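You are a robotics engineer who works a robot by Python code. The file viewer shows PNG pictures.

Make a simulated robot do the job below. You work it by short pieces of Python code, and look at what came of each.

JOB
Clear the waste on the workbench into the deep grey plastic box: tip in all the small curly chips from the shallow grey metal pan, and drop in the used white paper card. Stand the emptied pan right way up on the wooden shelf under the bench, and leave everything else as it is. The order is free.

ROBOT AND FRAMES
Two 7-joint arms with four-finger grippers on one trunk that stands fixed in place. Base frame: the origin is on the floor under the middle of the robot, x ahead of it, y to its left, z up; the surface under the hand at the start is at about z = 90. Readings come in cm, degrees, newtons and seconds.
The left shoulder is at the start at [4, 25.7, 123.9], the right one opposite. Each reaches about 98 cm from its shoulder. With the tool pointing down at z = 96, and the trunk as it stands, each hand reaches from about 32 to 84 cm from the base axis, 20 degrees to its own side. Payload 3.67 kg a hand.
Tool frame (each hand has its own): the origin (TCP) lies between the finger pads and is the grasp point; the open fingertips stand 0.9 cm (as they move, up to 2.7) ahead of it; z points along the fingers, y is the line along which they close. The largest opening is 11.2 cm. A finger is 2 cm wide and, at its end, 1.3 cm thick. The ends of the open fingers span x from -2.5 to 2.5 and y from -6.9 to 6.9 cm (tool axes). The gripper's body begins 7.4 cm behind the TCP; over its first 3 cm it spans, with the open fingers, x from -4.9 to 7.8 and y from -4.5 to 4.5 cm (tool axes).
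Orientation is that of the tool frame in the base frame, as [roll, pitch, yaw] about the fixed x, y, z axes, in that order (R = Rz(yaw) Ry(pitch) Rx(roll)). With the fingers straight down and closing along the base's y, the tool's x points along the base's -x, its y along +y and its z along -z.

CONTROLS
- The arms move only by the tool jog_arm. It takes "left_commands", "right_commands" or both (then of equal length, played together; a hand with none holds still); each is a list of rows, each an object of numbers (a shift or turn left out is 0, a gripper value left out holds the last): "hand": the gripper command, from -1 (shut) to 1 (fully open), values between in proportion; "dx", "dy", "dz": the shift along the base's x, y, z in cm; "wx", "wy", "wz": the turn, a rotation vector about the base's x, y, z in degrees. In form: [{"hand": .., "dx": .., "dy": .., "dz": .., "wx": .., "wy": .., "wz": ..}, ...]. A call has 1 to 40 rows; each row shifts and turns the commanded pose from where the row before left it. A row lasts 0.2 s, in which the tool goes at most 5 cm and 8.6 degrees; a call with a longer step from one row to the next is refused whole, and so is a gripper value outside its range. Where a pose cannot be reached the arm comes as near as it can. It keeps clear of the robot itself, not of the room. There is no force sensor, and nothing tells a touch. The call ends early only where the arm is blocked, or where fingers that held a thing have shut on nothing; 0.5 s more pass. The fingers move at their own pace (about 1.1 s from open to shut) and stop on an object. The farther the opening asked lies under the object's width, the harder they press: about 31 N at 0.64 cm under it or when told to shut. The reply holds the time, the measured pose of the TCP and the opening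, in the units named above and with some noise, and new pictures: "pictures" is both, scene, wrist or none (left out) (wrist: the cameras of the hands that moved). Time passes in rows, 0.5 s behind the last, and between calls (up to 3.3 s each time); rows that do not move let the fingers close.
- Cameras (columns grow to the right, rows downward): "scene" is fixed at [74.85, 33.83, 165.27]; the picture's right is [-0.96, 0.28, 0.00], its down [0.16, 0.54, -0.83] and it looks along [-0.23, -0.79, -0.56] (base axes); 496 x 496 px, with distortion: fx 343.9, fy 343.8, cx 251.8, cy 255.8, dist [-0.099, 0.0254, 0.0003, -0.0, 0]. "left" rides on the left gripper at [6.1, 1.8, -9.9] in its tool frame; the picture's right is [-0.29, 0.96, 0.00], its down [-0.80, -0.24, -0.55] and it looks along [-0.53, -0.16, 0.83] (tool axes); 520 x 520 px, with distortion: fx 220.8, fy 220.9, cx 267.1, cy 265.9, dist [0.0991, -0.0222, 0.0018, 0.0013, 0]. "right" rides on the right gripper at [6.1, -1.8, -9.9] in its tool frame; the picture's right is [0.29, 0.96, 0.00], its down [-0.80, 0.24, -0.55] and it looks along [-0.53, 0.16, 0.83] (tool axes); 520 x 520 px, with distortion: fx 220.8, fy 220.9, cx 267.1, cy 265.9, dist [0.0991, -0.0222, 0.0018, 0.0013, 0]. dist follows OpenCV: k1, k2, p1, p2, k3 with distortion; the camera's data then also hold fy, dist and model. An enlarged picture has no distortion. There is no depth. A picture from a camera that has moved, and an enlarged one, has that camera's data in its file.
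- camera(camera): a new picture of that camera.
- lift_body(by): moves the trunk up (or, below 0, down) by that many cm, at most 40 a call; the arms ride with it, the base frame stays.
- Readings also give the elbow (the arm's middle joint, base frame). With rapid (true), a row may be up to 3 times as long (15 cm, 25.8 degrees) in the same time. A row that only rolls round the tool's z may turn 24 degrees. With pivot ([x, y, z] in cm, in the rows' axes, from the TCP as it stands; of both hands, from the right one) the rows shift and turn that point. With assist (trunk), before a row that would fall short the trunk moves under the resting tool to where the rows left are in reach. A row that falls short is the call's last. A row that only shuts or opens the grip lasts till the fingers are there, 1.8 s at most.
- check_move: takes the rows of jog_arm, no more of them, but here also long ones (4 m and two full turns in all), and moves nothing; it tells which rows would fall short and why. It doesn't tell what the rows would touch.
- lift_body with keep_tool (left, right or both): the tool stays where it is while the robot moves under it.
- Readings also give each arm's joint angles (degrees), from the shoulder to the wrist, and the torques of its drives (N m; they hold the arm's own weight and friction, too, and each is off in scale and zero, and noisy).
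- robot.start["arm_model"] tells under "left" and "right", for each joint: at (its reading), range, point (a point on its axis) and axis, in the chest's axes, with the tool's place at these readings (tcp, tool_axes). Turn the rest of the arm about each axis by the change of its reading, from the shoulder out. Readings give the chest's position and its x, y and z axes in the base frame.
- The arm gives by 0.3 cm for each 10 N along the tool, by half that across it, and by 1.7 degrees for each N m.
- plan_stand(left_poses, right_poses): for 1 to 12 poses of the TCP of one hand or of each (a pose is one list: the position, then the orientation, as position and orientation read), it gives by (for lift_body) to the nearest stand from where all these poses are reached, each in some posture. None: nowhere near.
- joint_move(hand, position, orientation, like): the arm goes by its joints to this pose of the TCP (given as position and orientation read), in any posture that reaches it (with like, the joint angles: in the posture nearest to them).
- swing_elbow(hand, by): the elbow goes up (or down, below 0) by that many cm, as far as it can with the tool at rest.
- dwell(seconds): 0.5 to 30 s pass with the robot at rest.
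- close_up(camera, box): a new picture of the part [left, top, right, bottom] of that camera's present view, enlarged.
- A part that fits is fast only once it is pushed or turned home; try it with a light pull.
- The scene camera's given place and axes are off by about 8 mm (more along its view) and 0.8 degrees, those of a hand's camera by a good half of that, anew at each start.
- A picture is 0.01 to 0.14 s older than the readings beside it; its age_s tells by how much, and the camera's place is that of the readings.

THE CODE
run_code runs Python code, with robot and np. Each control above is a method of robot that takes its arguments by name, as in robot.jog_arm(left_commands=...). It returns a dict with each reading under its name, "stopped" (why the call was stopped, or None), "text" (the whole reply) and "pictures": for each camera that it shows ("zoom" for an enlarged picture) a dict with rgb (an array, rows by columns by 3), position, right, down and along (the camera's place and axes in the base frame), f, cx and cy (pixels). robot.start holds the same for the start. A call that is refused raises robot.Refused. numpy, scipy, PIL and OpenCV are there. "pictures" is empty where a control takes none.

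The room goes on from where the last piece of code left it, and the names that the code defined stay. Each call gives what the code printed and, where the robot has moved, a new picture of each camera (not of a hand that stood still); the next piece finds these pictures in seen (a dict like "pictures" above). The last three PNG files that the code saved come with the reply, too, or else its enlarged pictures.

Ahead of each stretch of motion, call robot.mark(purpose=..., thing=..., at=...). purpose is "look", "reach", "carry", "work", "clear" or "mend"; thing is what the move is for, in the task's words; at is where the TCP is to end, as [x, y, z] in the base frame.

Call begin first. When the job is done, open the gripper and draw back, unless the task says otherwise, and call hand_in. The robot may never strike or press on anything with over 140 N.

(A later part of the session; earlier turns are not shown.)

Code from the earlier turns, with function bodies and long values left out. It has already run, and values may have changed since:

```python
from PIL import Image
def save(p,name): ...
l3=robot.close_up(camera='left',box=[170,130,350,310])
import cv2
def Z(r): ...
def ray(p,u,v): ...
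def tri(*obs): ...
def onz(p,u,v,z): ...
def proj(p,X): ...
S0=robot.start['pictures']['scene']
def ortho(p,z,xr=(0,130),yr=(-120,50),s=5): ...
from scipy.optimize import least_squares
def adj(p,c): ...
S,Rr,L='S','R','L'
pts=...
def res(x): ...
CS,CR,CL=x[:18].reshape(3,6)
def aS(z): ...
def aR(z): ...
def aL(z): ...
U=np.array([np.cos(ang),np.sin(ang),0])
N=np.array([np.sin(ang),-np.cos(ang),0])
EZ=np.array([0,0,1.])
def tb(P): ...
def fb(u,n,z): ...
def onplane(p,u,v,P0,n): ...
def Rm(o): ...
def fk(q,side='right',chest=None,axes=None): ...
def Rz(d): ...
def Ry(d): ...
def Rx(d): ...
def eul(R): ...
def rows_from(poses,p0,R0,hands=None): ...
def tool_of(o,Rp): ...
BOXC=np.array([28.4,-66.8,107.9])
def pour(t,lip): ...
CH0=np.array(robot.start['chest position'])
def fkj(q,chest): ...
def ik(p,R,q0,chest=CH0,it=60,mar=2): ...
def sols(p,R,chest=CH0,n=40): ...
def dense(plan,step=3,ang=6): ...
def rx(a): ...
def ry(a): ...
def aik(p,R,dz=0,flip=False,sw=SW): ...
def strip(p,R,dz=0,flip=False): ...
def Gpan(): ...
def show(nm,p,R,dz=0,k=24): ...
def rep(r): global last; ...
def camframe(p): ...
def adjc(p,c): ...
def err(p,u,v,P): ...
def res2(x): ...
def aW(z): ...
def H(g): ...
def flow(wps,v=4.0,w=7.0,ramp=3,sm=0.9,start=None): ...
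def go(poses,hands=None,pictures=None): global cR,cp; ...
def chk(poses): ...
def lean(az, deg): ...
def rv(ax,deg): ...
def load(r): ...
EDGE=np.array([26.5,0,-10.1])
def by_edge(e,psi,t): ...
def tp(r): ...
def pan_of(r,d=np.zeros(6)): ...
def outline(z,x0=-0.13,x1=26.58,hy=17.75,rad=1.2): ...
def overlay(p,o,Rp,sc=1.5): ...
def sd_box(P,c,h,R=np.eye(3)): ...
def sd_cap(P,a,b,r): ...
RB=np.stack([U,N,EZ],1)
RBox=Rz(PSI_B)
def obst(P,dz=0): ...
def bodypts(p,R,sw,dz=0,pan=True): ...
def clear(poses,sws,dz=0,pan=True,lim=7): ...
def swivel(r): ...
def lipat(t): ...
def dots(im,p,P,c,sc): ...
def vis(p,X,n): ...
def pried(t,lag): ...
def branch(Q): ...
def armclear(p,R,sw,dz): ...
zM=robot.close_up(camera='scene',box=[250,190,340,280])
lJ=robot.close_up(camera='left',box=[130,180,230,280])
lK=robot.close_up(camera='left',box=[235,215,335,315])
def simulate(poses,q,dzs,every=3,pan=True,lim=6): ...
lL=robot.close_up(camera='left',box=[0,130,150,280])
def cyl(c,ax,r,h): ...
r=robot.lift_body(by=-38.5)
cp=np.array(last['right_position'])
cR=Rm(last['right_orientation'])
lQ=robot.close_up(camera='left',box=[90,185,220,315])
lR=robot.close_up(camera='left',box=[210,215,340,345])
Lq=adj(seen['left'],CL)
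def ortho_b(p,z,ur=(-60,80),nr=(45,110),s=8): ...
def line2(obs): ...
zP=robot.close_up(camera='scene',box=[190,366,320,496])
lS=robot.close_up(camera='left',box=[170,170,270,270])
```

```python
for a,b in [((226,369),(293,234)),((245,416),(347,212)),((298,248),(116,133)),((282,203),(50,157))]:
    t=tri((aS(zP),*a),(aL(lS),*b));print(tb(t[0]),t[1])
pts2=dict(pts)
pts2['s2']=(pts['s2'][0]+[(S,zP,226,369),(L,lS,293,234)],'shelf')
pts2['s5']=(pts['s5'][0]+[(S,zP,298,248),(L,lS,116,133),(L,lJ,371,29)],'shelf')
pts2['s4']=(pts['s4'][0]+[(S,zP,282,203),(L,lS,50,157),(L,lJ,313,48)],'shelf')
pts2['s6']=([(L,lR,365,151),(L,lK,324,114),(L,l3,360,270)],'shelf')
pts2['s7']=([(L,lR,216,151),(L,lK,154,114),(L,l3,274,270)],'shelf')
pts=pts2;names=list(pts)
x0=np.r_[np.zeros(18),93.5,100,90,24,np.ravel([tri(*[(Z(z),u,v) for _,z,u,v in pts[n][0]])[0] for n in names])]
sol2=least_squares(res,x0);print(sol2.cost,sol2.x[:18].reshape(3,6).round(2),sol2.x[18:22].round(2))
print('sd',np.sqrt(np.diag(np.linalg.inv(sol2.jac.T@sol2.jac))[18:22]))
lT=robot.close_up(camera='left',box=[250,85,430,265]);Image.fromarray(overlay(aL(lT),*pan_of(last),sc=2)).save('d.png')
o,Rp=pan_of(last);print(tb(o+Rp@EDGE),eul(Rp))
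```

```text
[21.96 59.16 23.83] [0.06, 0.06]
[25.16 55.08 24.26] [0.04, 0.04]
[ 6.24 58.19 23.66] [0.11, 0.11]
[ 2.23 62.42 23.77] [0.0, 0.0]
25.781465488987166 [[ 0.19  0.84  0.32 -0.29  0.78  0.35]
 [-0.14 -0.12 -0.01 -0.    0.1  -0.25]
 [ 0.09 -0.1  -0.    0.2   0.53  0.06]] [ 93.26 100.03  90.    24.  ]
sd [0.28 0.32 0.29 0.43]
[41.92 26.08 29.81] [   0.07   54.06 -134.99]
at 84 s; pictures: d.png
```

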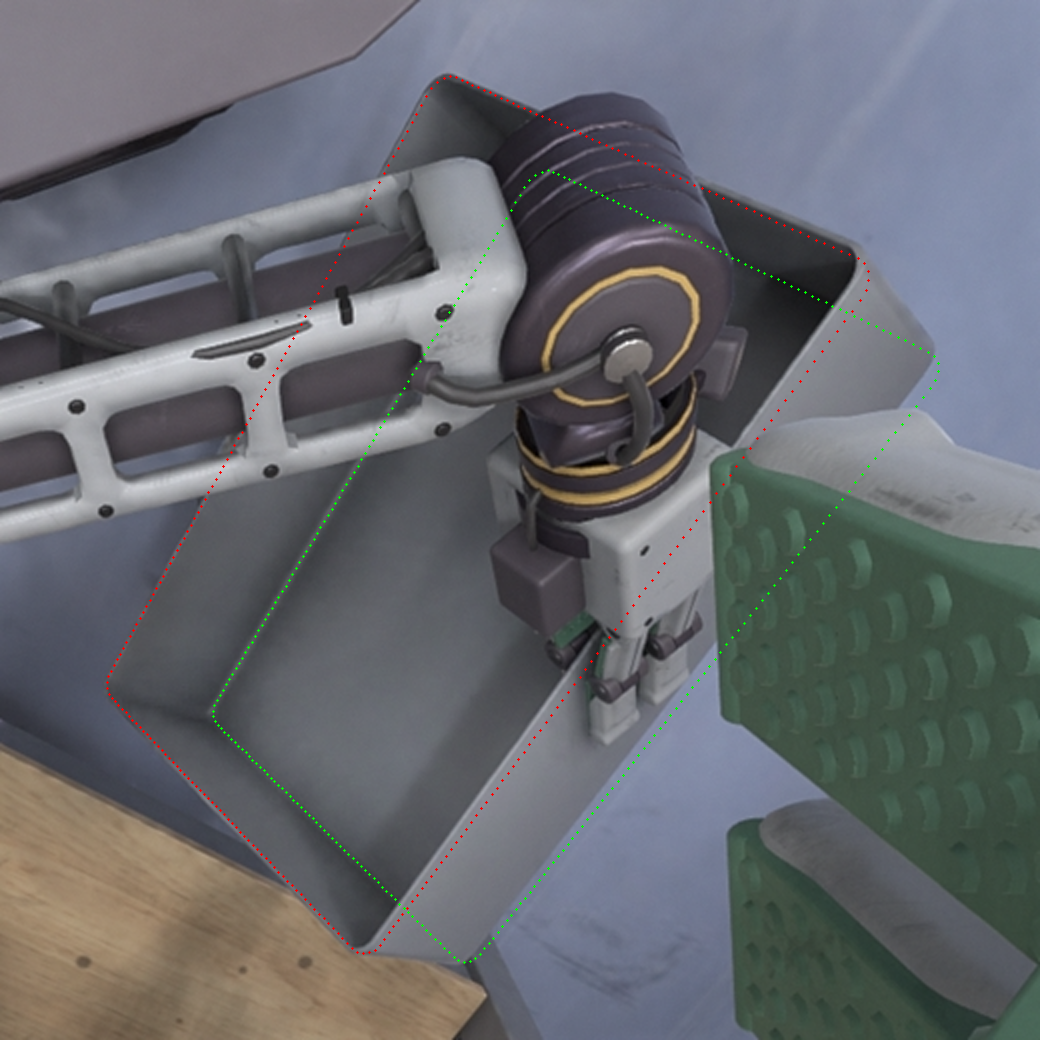

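```python
DZ=last['chest position'][2]-CH0[2];DRAWN=54;DRAWZ=73;ZS=24.0
_ob=obst
def obst(P,dz=0):
    d=_ob(P,dz);d['red']=np.minimum(sd_box(P,fb(-32,84,27),[11,12.5,3.5],RB),sd_cap(P,fb(-22,84,29),fb(-9,84,30),1.5));return d
EU_,EN_=2.7,74.5
SW3=np.arange(-20,95,5);print(' '*22+''.join('|' if s%30==0 else ' ' for s in SW3))
for e,t in [((42,26,29.8),54),((39,35,28.5),52),((36,41,28),50),((33,47,27.5),48),((25,55,27),46),((15,66,27),44),((EU_,EN_,26.5),42),((EU_,EN_,24),30),((EU_,EN_,24),15),((EU_,EN_,24),0)]:
    p,R=by_edge(fb(*e),-135,t);Q,m,_,_=aik(p,R,DZ,sw=SW3);s=''
    for sw,mm in zip(SW3,m):
        parts,_=bodypts(p,R,sw,DZ,False);c=min(d.min()-parts[n][1] for n in('upper','fore') for o,d in obst(parts[n][0],DZ).items())
        s+='.' if mm<1 else 'x' if c<0 else str(min(9,int(c)))
    print('%-18s%3d'%(e,t),s)
mid=by_edge(fb(37,41,28),-135,50)
posesM,_=flow([mid],v=3.2,ramp=2);qM,_=simulate(posesM,np.array(last['right_joint angles']),DZ,every=10)
wpC=[by_edge(fb(26,55,27),-135,46),by_edge(fb(EU_+4,EN_-2,26.7),-135,43),by_edge(fb(EU_,EN_,26),-135,42)]
posesC,_=flow(wpC,v=3.2,ramp=2,sm=1.0,start=mid)
for sw0 in (20,30):
    qC,_=simulate(posesC+[by_edge(fb(EU_,EN_,ZS),-135,t) for t in range(35,-1,-5)],aik(*mid,DZ,sw=np.array([sw0]))[0][0],DZ,every=5)
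```

```text
|     |     |     |
(42, 26, 29.8)     54 .xxxxxxxxx012234456655.
(39, 35, 28.5)     52 xxxxxxxx013455676421100
(36, 41, 28)       50 xxxxxxx024566786420xxxx
(33, 47, 27.5)     48 xxxxxx134567887531xxxxx
(25, 55, 27)       46 xxxx12456788887530xxxxx
(15, 66, 27)       44 xxx134444444444431xxxxx
(2.7, 74.5, 26.5)  42 xx13444444444444320xxxx
(2.7, 74.5, 24)    30 xx13456788888775420xxxx
(2.7, 74.5, 24)    15 x013445678899875320xxxx
(2.7, 74.5, 24)     0 22233445566677665433211
 0 [52. 27. 55.] [ 51.   4. -86.  91.  -7. -79. 151.] 0.0 sw 59 elb [ 5. 40. 67.] wr [37. 16. 66.]
 6 [49. 41. 52.] [ 53.  19. -83.  93.   1. -68. 146.] 0.0 sw 66 elb [-2. 46. 69.] wr [35. 30. 65.]
  joint margin 20 at 0 {'upper-drawer': (2.4, 6), 'upper-column': (5.1, 0), 'fore-drawer': (3.4, 6), 'pan-shelf': (3.7, 6)}
 0 [49. 42. 52.] [ 21.   5. -46.  94. -18. -62. 112.] 0.0 sw 21 elb [-5. 32. 57.] wr [34. 31. 65.]
 5 [41. 54. 51.] [ 20.  19. -38.  99.  -4. -58. 104.] 0.0 sw 31 elb [-13.  38.  58.] wr [27. 43. 64.]
10 [30. 65. 50.] [ 15.  37. -30. 102.  13. -51.  97.] 0.0 sw 46 elb [-22.  42.  62.] wr [17. 54. 63.]
15 [19. 74. 48.] [ 11.  52. -25.  99.  30. -40.  89.] 0.0 sw 63 elb [-29.  45.  67.] wr [ 6. 63. 63.]
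20 [26. 74. 39.] [ 29.  34. -39.  76.  20. -56.  81.] 0.0 sw 53 elb [-16.  46.  64.] wr [19. 63. 57.]
24 [29. 74. 30.] [ 44.  14. -49.  38.  12. -58.  75.] 0.0 sw 49 elb [-2. 43. 66.] wr [29. 63. 49.]
  joint margin 28 at 0 {'upper-drawer': (4.3, 16), 'upper-dhandle': (5.9, 16), 'upper-column': (3.8, 0), 'fore-drawer': (2.5, 16), 'fore-column': (3.1, 0), 'wrist-drawer': (3.1, 10), 'hand-drawer': (4.4, 10), 'fing-shelf': (2.0, 24), 'pan-shelf': (-0.3, 17), 'pan-red': (3.8, 16)}
 0 [49. 42. 52.] [ 27.  10. -53.  94. -14. -64. 119.] 0.0 sw 31 elb [-5. 36. 59.] wr [34. 31. 65.]
 5 [41. 54. 51.] [ 26.  25. -46.  99.  -1. -59. 112.] 0.0 sw 41 elb [-13.  42.  60.] wr [27. 43. 64.]
10 [30. 65. 50.] [ 22.  43. -40. 102.  14. -49. 107.] 0.0 sw 56 elb [-23.  46.  65.] wr [17. 54. 63.]
15 [19. 74. 48.] [ 18.  59. -37.  99.  29. -36. 100.] 0.0 sw 74 elb [-30.  48.  71.] wr [ 6. 63. 63.]
20 [26. 74. 39.] [ 34.  39. -49.  76.  24. -54.  87.] 0.0 sw 62 elb [-17.  48.  66.] wr [19. 63. 57.]
24 [29. 74. 30.] [ 47.  16. -58.  38.  19. -57.  78.] 0.0 sw 58 elb [-2. 45. 67.] wr [29. 63. 49.]
  joint margin 33 at 0 {'upper-drawer': (0.5, 16), 'upper-dhandle': (1.8, 16), 'upper-column': (5.4, 0), 'fore-drawer': (-0.5, 16), 'fore-dhandle': (3.1, 16), 'wrist-drawer': (3.1, 10), 'hand-drawer': (4.4, 10), 'fing-shelf': (2.0, 24), 'pan-shelf': (-0.3, 17), 'pan-red': (3.8, 16)}
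at 84 s; pictures: none, as the robot has not moved
```

```python
fin=by_edge(fb(EU_,EN_,ZS),-135,0)
robot.mark(purpose='carry',thing='emptied pan',at=fin[0].round(1).tolist())
r=go(posesM,[-1]*len(posesM));print('swivel',swivel(r),tb(r['right_elbow']))
if not r['stopped']:
    ez=aik(*mid,DZ,sw=np.array([18]))[2][0][2];print(ez)
    r=robot.swing_elbow(hand='right',by=float(round(ez-r['right_elbow'][2],1)));rep(r);print('swivel',swivel(r),tb(r['right_elbow']),np.array(r['right_position'])-cp)
    print([l for l in r['text'].split('\n') if not l.startswith(('left_','right_','chest','t:'))])
lT=robot.close_up(camera='left',box=[210,110,410,310]);Image.fromarray(overlay(aL(lT),*pan_of(last),sc=2)).save('d.png')
```

```text
stopped None t 85.9
  right_position [63.92, 6.06, 51.92]
  right_orientation [125.9, 18.9, 110.8]
  right_finger_gap 0.33
  right_joint angles [53.3, 18.8, -83.1, 93.8, -0.1, -68.5, 146.3]
  right_joint torques [36.28, -5.52, 20.67, 14.0, -4.88, 0.59, -0.35]
  right_elbow [31.67, -33.86, 68.56]
  chest position [0.36, -0.1, 88.82]
  left_position [35.07, -1.06, 107.63]
  rows 7 pos err [ 0.03  0.15 -0.3 ] rot err [-0.1 -0.1 -0.3]
swivel 65 [-1.55 46.34 68.56]
56.786795458123265
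stopped None t 88.0
  right_position [64.1, 5.93, 51.93]
  right_orientation [126.0, 18.8, 111.4]
  right_finger_gap 0.33
  right_joint angles [22.9, 5.4, -48.5, 93.9, -18.2, -63.1, 114.5]
  right_joint torques [36.27, -9.13, 6.09, 25.27, -2.53, 3.14, -0.08]
  right_elbow [19.67, -26.62, 57.54]
  chest position [0.44, 0.02, 88.81]
  left_position [35.11, -1.13, 107.76]
swivel 23 [-4.91 32.73 57.54] [ 0.21  0.02 -0.29]
['trunk travel left (down, up): [-1.0, 50.4]']
at 88 s; pictures: scene, right, d.png
```

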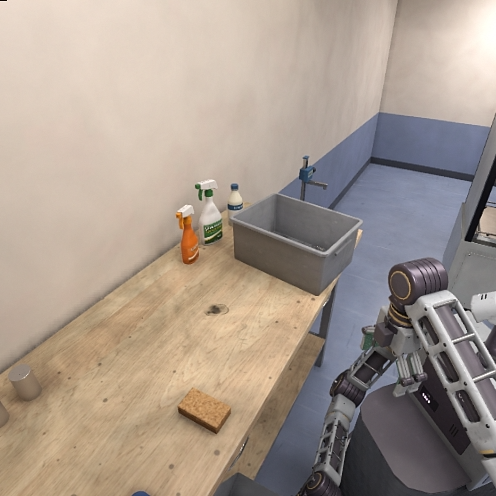

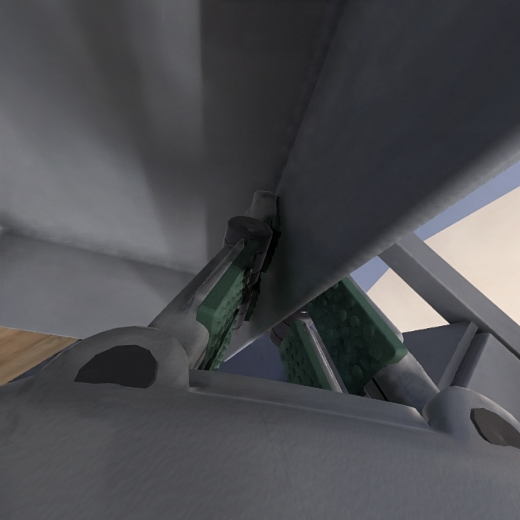

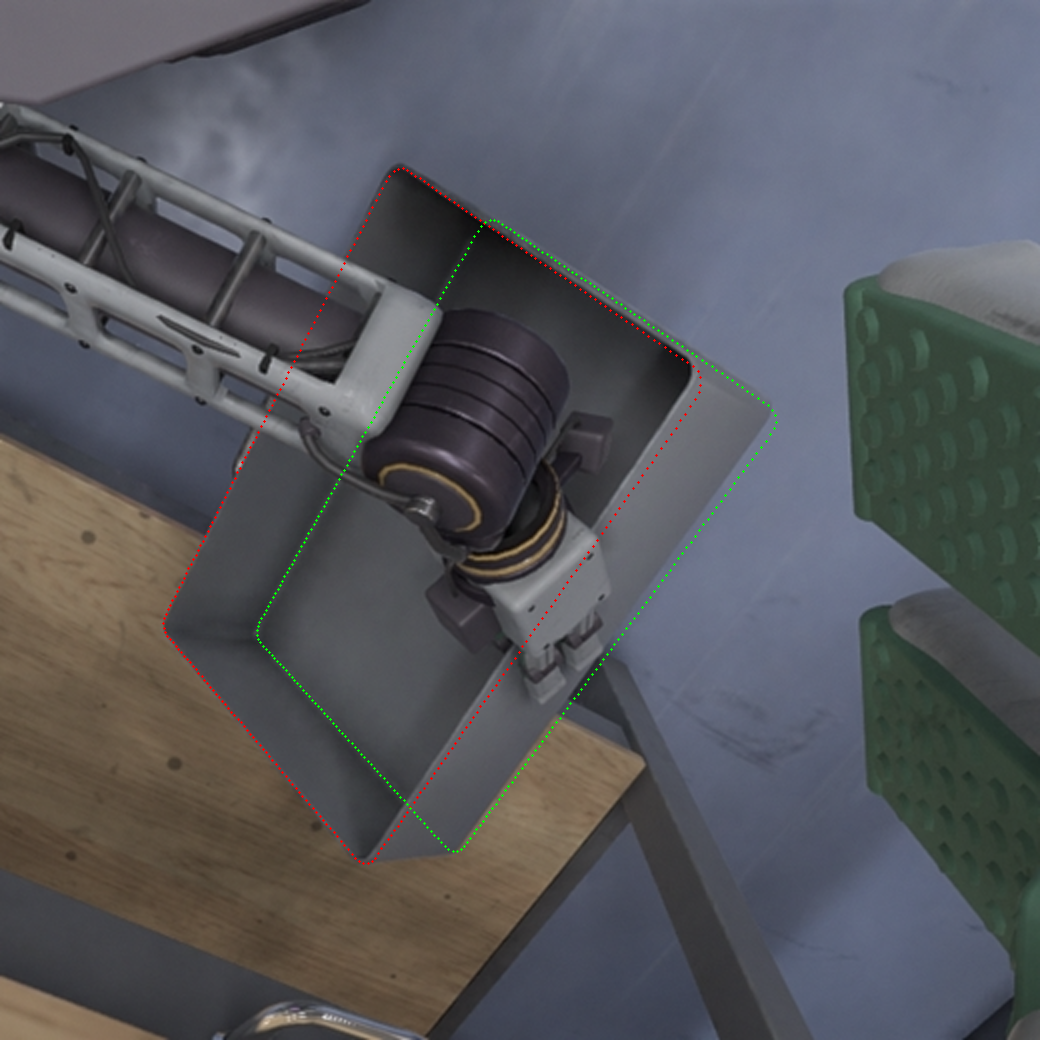

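```python
wS=robot.close_up(camera='right',box=[380,270,520,410])
pW=aW(seen['right'])
print([tb(onplane(pW,*q,fb(0,55,0),N)) for q in [(470,321),(432,385),(478,330),(448,385)]], tb(onplane(pW,404,331,fb(76,0,0),U)))
wpC=[by_edge(fb(26,54,26.9),-135,44),by_edge(fb(EU_+4,EN_-2,26.5),-135,38),by_edge(fb(EU_,EN_,25.8),-135,36),by_edge(fb(EU_,EN_,24.2),-135,33)]+[by_edge(fb(EU_,EN_,ZS+0.1),-135,t) for t in (28,23,18,13,8,3)]
posesC,_=flow(wpC,v=2.8,w=3.6,ramp=3,sm=0.7)
qC,_=simulate(posesC,np.array(last['right_joint angles']),DZ,every=5);chk(posesC+[fin])
```

```text
[array([73.52, 55.  , 71.28]), array([62.  , 55.  , 70.96]), array([73.3 , 55.  , 72.53]), array([63.58, 55.  , 72.3 ])] [76.   68.22 72.48]
 0 [49. 42. 52.] [ 23.   6. -48.  94. -17. -63. 114.] 0.0 sw 23 elb [-5. 33. 57.] wr [34. 30. 65.]
 5 [43. 51. 50.] [ 22.  17. -42.  97.  -6. -61. 107.] 0.0 sw 31 elb [-11.  38.  58.] wr [29. 40. 64.]
10 [34. 62. 49.] [ 20.  31. -36. 100.   8. -56. 100.] 0.0 sw 43 elb [-18.  42.  61.] wr [21. 50. 63.]
15 [25. 71. 48.] [ 18.  45. -31.  96.  23. -48.  91.] 0.0 sw 56 elb [-24.  45.  65.] wr [13. 60. 63.]
20 [24. 74. 41.] [ 25.  40. -37.  83.  23. -52.  84.] 0.0 sw 56 elb [-20.  46.  65.] wr [15. 63. 58.]
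25 [28. 74. 34.] [ 38.  24. -46.  58.  15. -59.  78.] 0.0 sw 52 elb [-9. 45. 64.] wr [25. 63. 53.]
28 [29. 74. 32.] [ 42.  19. -48.  46.  14. -59.  76.] 0.0 sw 51 elb [-4. 44. 65.] wr [28. 63. 51.]
  joint margin 29 at 0 {'upper-drawer': (4.9, 17), 'upper-column': (4.1, 0), 'fore-drawer': (3.8, 16), 'fore-column': (3.7, 0), 'wrist-drawer': (3.5, 12), 'hand-drawer': (4.8, 12), 'fing-shelf': (3.5, 28), 'pan-shelf': (-0.2, 20), 'pan-red': (4.4, 18)}
30 every row is in reach
at 88 s; pictures: scene, 158_zoom.png
```

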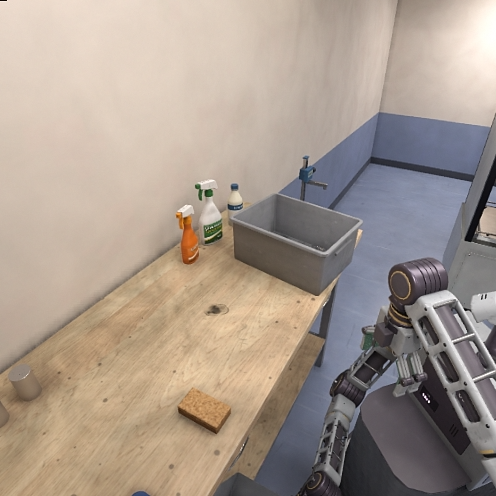

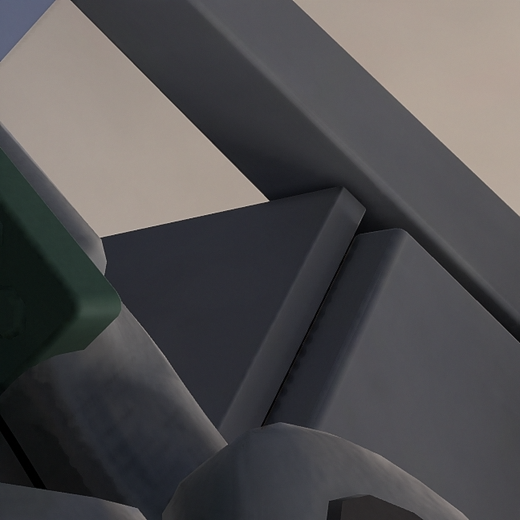

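```python
r=go(posesC,[-1]*len(posesC));print('swivel',swivel(r),tb(r['right_elbow']))
lU=robot.close_up(camera='left',box=[110,160,290,340]);Image.fromarray(overlay(aL(lU),*pan_of(last),sc=2)).save('d.png')
```

```text
stopped None t 94.8
  right_position [73.17, -32.38, 31.31]
  right_orientation [178.7, 30.4, 134.0]
  right_finger_gap 0.33
  right_joint angles [41.9, 17.6, -47.9, 45.7, 11.8, -60.8, 76.1]
  right_joint torques [38.34, 0.64, 8.54, 14.25, -1.71, 0.99, -0.15]
  right_elbow [28.41, -33.99, 64.81]
  chest position [0.5, -0.12, 88.81]
  left_position [35.08, -1.26, 107.71]
  rows 29 pos err [ 0.09 -0.1  -0.27] rot err [-1.6  1.  -0.4]
swivel 50 [-3.95 44.12 64.81]
at 95 s; pictures: scene, right, d.png
```

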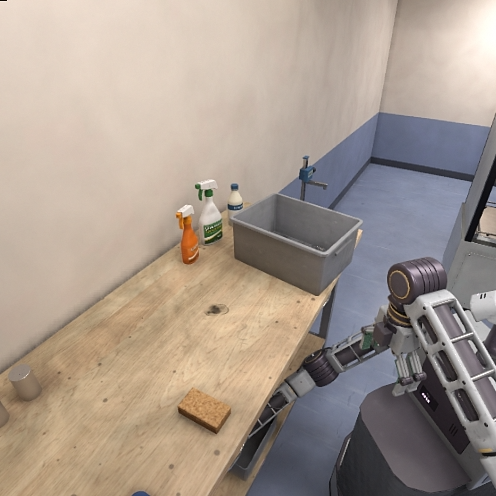

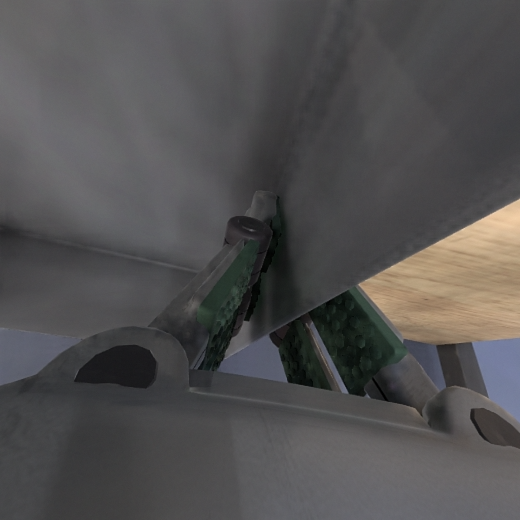

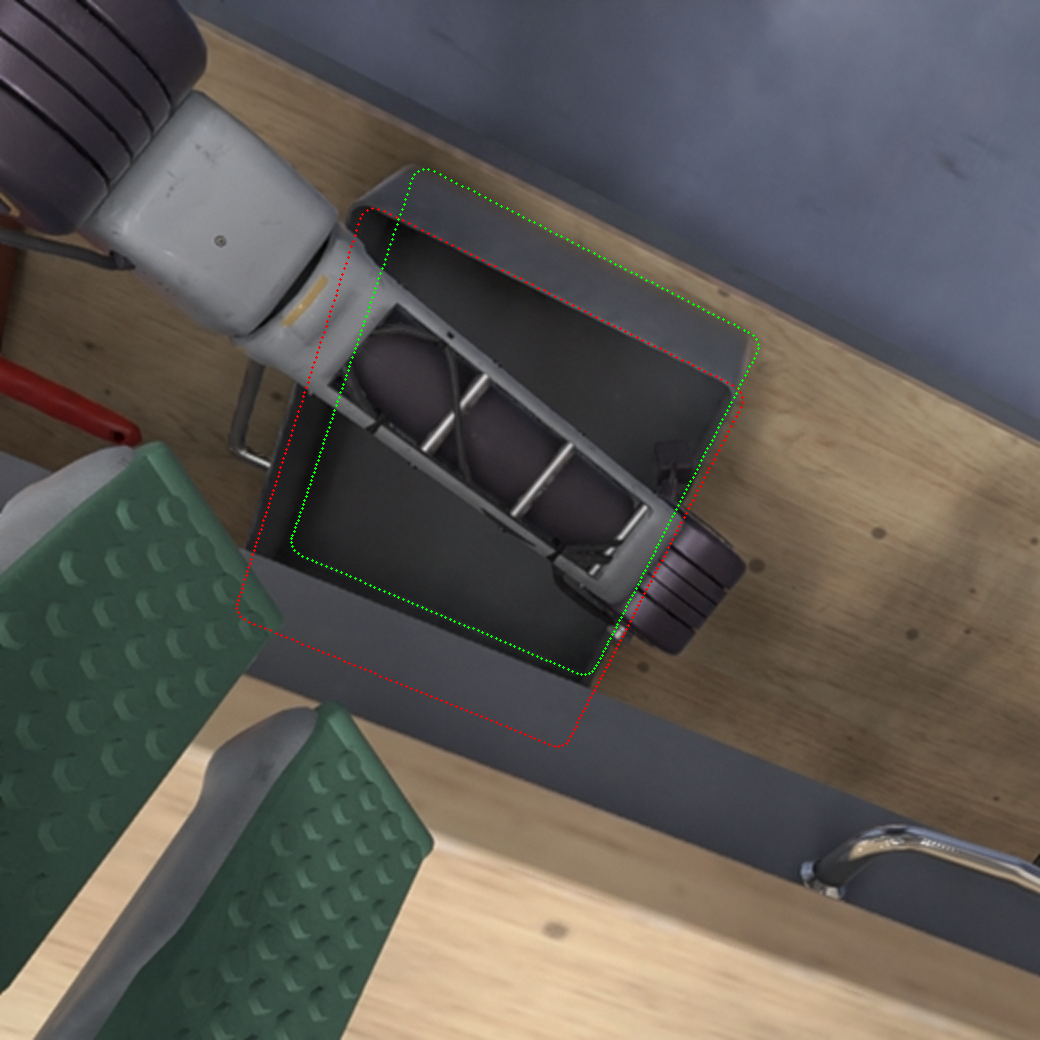

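```python
o,Rp=pan_of(last);print(tb(o+Rp@EDGE),eul(Rp))
pf=np.array([fin[0][0],fin[0][1],30.25]);Rf=by_edge(fb(EU_,EN_,ZS),-135,1.5)[1]
poses,_=flow([(pf,Rf)],v=0.6,w=1,ramp=1)
r=go(poses,[-1]*len(poses));o,Rp=pan_of(last);print(tb(o+Rp@EDGE),eul(Rp))
zQ=robot.close_up(camera='scene',box=[205,396,305,496])
```

```text
[ 2.47 74.52 24.69] [   0.41    1.12 -135.34]
stopped None t 95.9
  right_position [73.45, -32.22, 30.66]
  right_orientation [179.1, 30.4, 134.7]
  right_finger_gap 0.33
  right_joint angles [43.0, 15.9, -48.0, 41.7, 11.7, -59.0, 75.2]
  right_joint torques [30.23, -1.22, 5.78, 10.87, -0.5, 1.91, 0.05]
  right_elbow [29.06, -33.21, 65.23]
  chest position [0.24, 0.02, 88.77]
  left_position [35.02, -1.19, 107.82]
  rows 4 pos err [ 0.12 -0.19  0.41] rot err [-0.8  0.2  0.1]
[ 2.74 74.83 24.2 ] [   0.4     0.78 -134.84]
at 96 s; pictures: scene, right, 165_zoom.png
```

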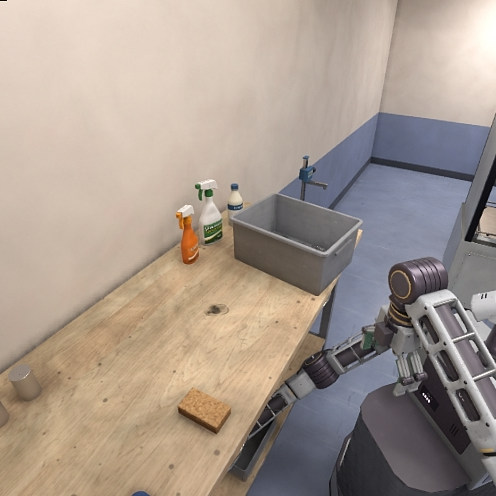

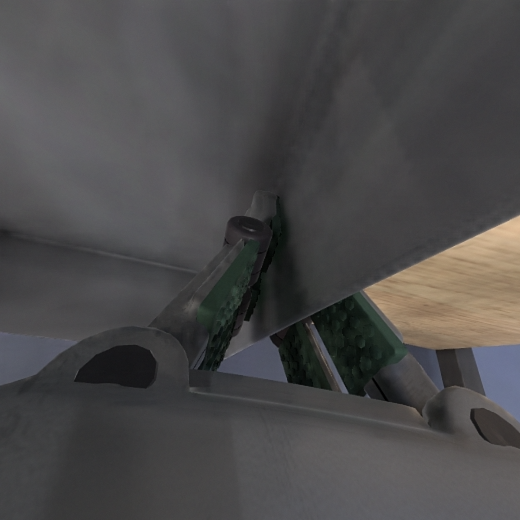

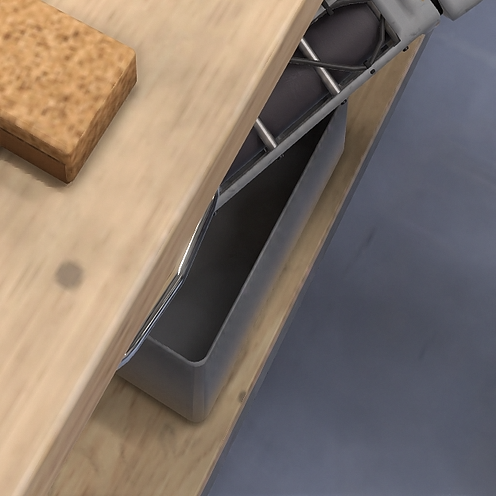

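```python
for nm,p,q in [('S1',aS(zM),(379,503)),('S2',aS(zM),(690,628)),('S3',aS(zM),(778,645)),('L',aL(lL),(4,232))]:
    print(nm,(RBox.T@(onz(p,*q,91.3)-BOXC)).round(1))
R0_=fin[1];up=np.array([cp[0],cp[1],30.5])-R0_[:,2]*12.5
endp=fb(27,45,42.5)
posesW,handsW=flow([(up,R0_,4.5),(up+fb(0,-8,0.8),R0_,4.5),(endp,R0_,11.2)],v=3.2,ramp=2,sm=0.6)
simulate(posesW,np.array(last['right_joint angles']),DZ,every=3,pan=False);chk(posesW)
```

```text
S1 [ -6.9 -15.4 -16.6]
S2 [ -6.1 -35.6 -16.6]
S3 [ -4.3 -40.2 -16.6]
L [  5.3   4.8 -16.6]
 0 [29. 74. 31.] [ 42.  17. -48.  44.  12. -60.  76.] 0.0 sw 49 elb [-3. 44. 65.] wr [29. 63. 50.]
 3 [29. 70. 38.] [ 38.  23. -47.  66.  12. -75.  78.] 0.0 sw 49 elb [-8. 45. 64.] wr [29. 59. 57.]
 6 [29. 63. 42.] [ 34.  25. -48.  82.  11. -87.  83.] 0.0 sw 47 elb [-10.  44.  63.] wr [29. 52. 61.]
 9 [28. 54. 42.] [ 29.  25. -51.  94.   7. -95.  90.] 0.0 sw 44 elb [-12.  42.  61.] wr [28. 43. 61.]
12 [27. 46. 42.] [  25.   23.  -55.  102.    3. -101.   95.] 0.0 sw 40 elb [-13.  40.  60.] wr [27. 35. 62.]
13 [27. 45. 42.] [  24.   23.  -55.  103.    3. -102.   96.] 0.0 sw 39 elb [-13.  40.  59.] wr [27. 34. 62.]
  joint margin 13 at 13 {'wrist-drawer': (5.7, 6), 'fing-shelf': (3.0, 0)}
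14 every row is in reach
at 96 s; pictures: scene
```

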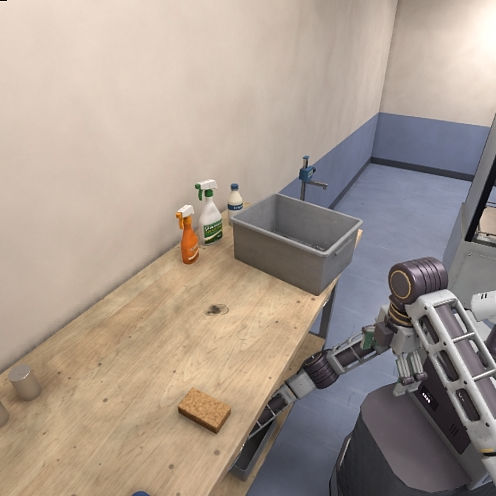

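```python
robot.mark(purpose='clear',thing='emptied pan',at=endp.round(1).tolist())
r=go([(cp,cR)]+posesW,[H(4.5)]+handsW)
for nm,p,q in [('S1',aS(zM),(379/2,503/2)),('S2',aS(zM),(345,314)),('S3',aS(zM),(389,322.5))]:
    print(nm,(RBox.T@(onz(p,*q,91.3)-BOXC)).round(1))
def bright(z,g=0.6,s=1.5):
    im=np.asarray(Z(z)['rgb']).astype(float);return Image.fromarray(cv2.resize((255*(im/255)**g).astype(np.uint8),None,fx=s,fy=s,interpolation=cv2.INTER_CUBIC))
lV=robot.close_up(camera='left',box=[110,150,290,330]);bright(lV).save('d.png')
zR=robot.close_up(camera='scene',box=[255,200,335,280]);bright(zR,0.7,2).save('e.png')
sc=robot.camera(camera='scene')['pictures']['scene'];a=np.asarray(S0['rgb']).astype(float);b=np.asarray(sc['rgb']).astype(float)
Image.fromarray(np.hstack([a,b,np.clip(128+2*(b-a),0,255)]).astype(np.uint8)).save('f.png')
```

```text
stopped None t 100.3
  right_position [51.15, -12.89, 42.35]
  right_orientation [179.5, 30.0, 135.0]
  right_finger_gap 11.2
  right_joint angles [24.9, 24.1, -56.0, 103.3, 3.7, -101.4, 96.9]
  right_joint torques [20.75, -2.4, 9.02, 13.2, -1.23, 0.13, -0.06]
  right_elbow [19.86, -37.72, 59.69]
  chest position [0.28, 0.02, 88.79]
  left_position [35.05, -1.18, 107.61]
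  rows 15 pos err [ 0.24 -0.16 -0.15] rot err [ 0.3 -0.3  0.2]
S1 [ 12.2  11.9 -16.6]
S2 [ 11.8  -2.2 -16.6]
S3 [ 12.8  -5.4 -16.6]
at 100 s; pictures: scene, right, d.png, e.png, f.png
```

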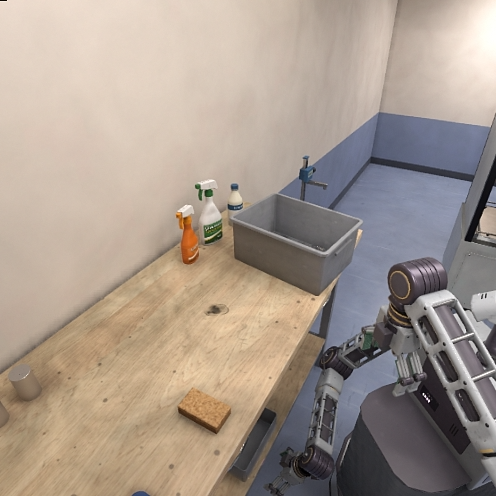

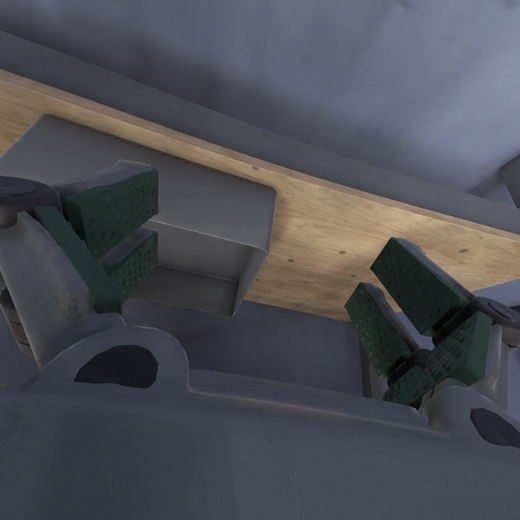

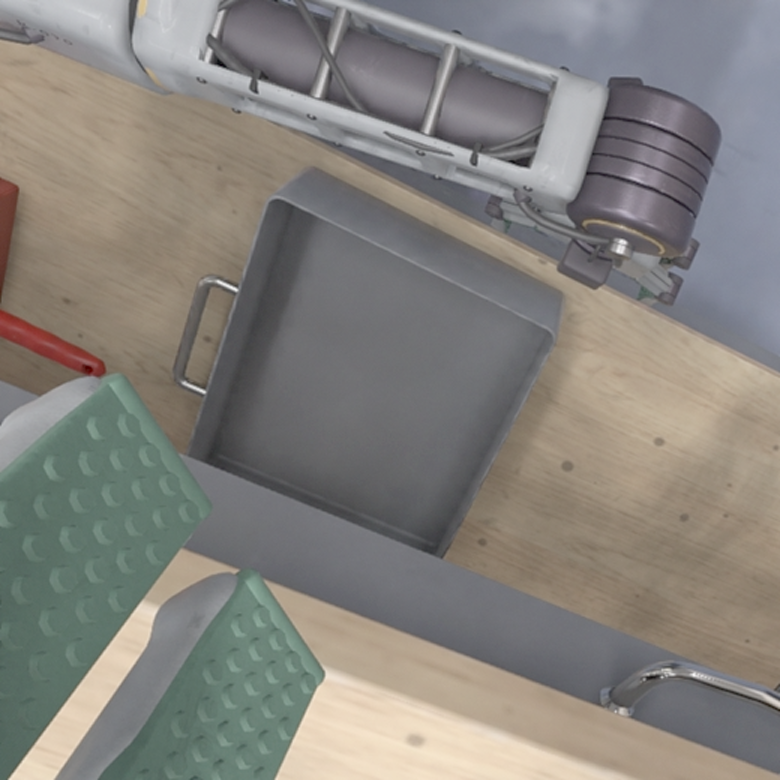

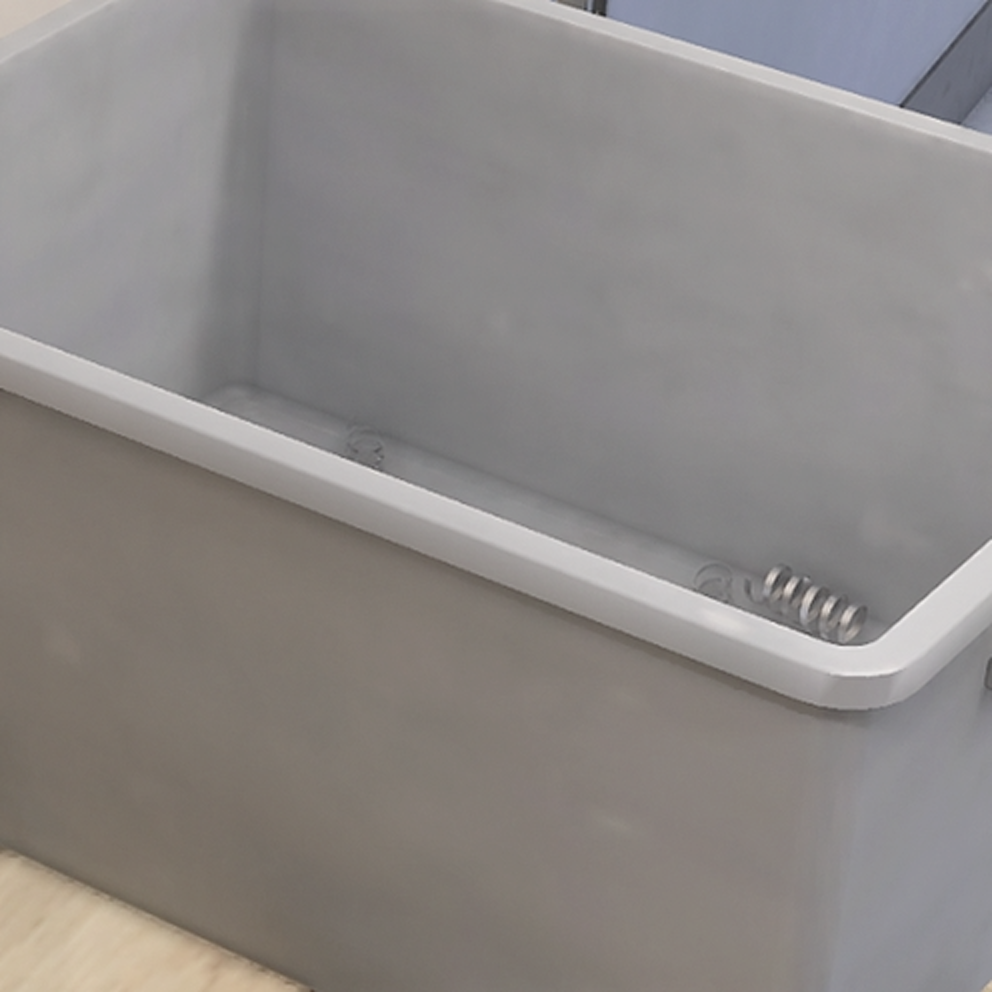

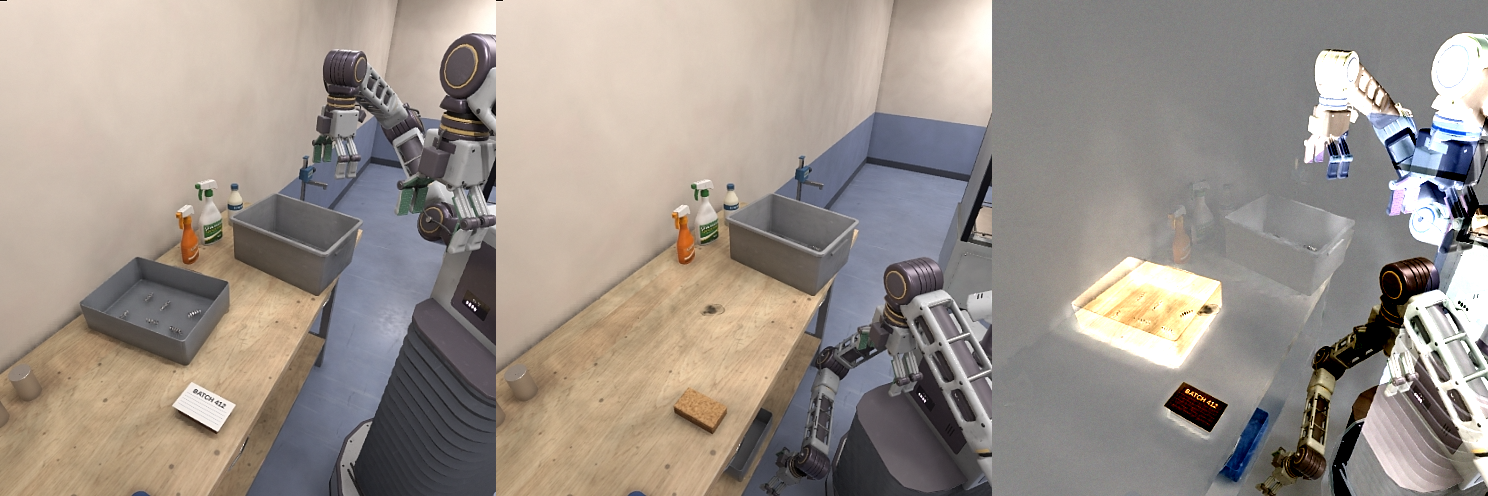

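```python
robot.close_up(camera='scene',box=[285,255,425,395])
robot.close_up(camera='scene',box=[170,200,270,300])
robot.close_up(camera='scene',box=[320,185,440,305])
```

```text
at 100 s; pictures: 174_zoom.png, 175_zoom.png, 176_zoom.png
```

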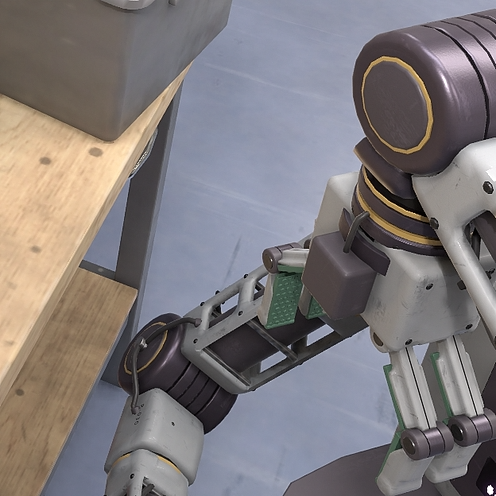

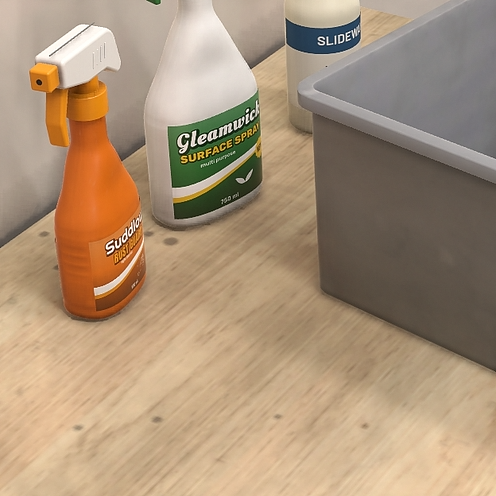

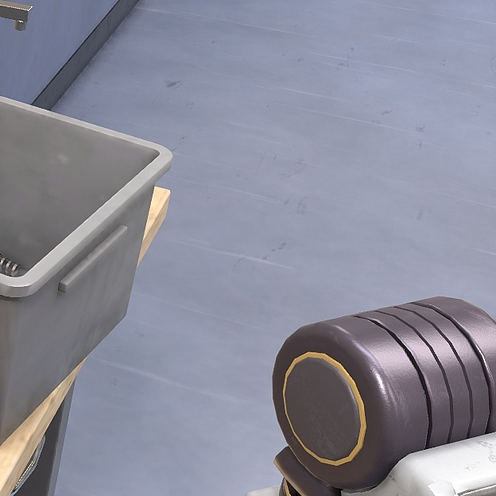

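Request:
hand_in()

```text
Handed in.
```

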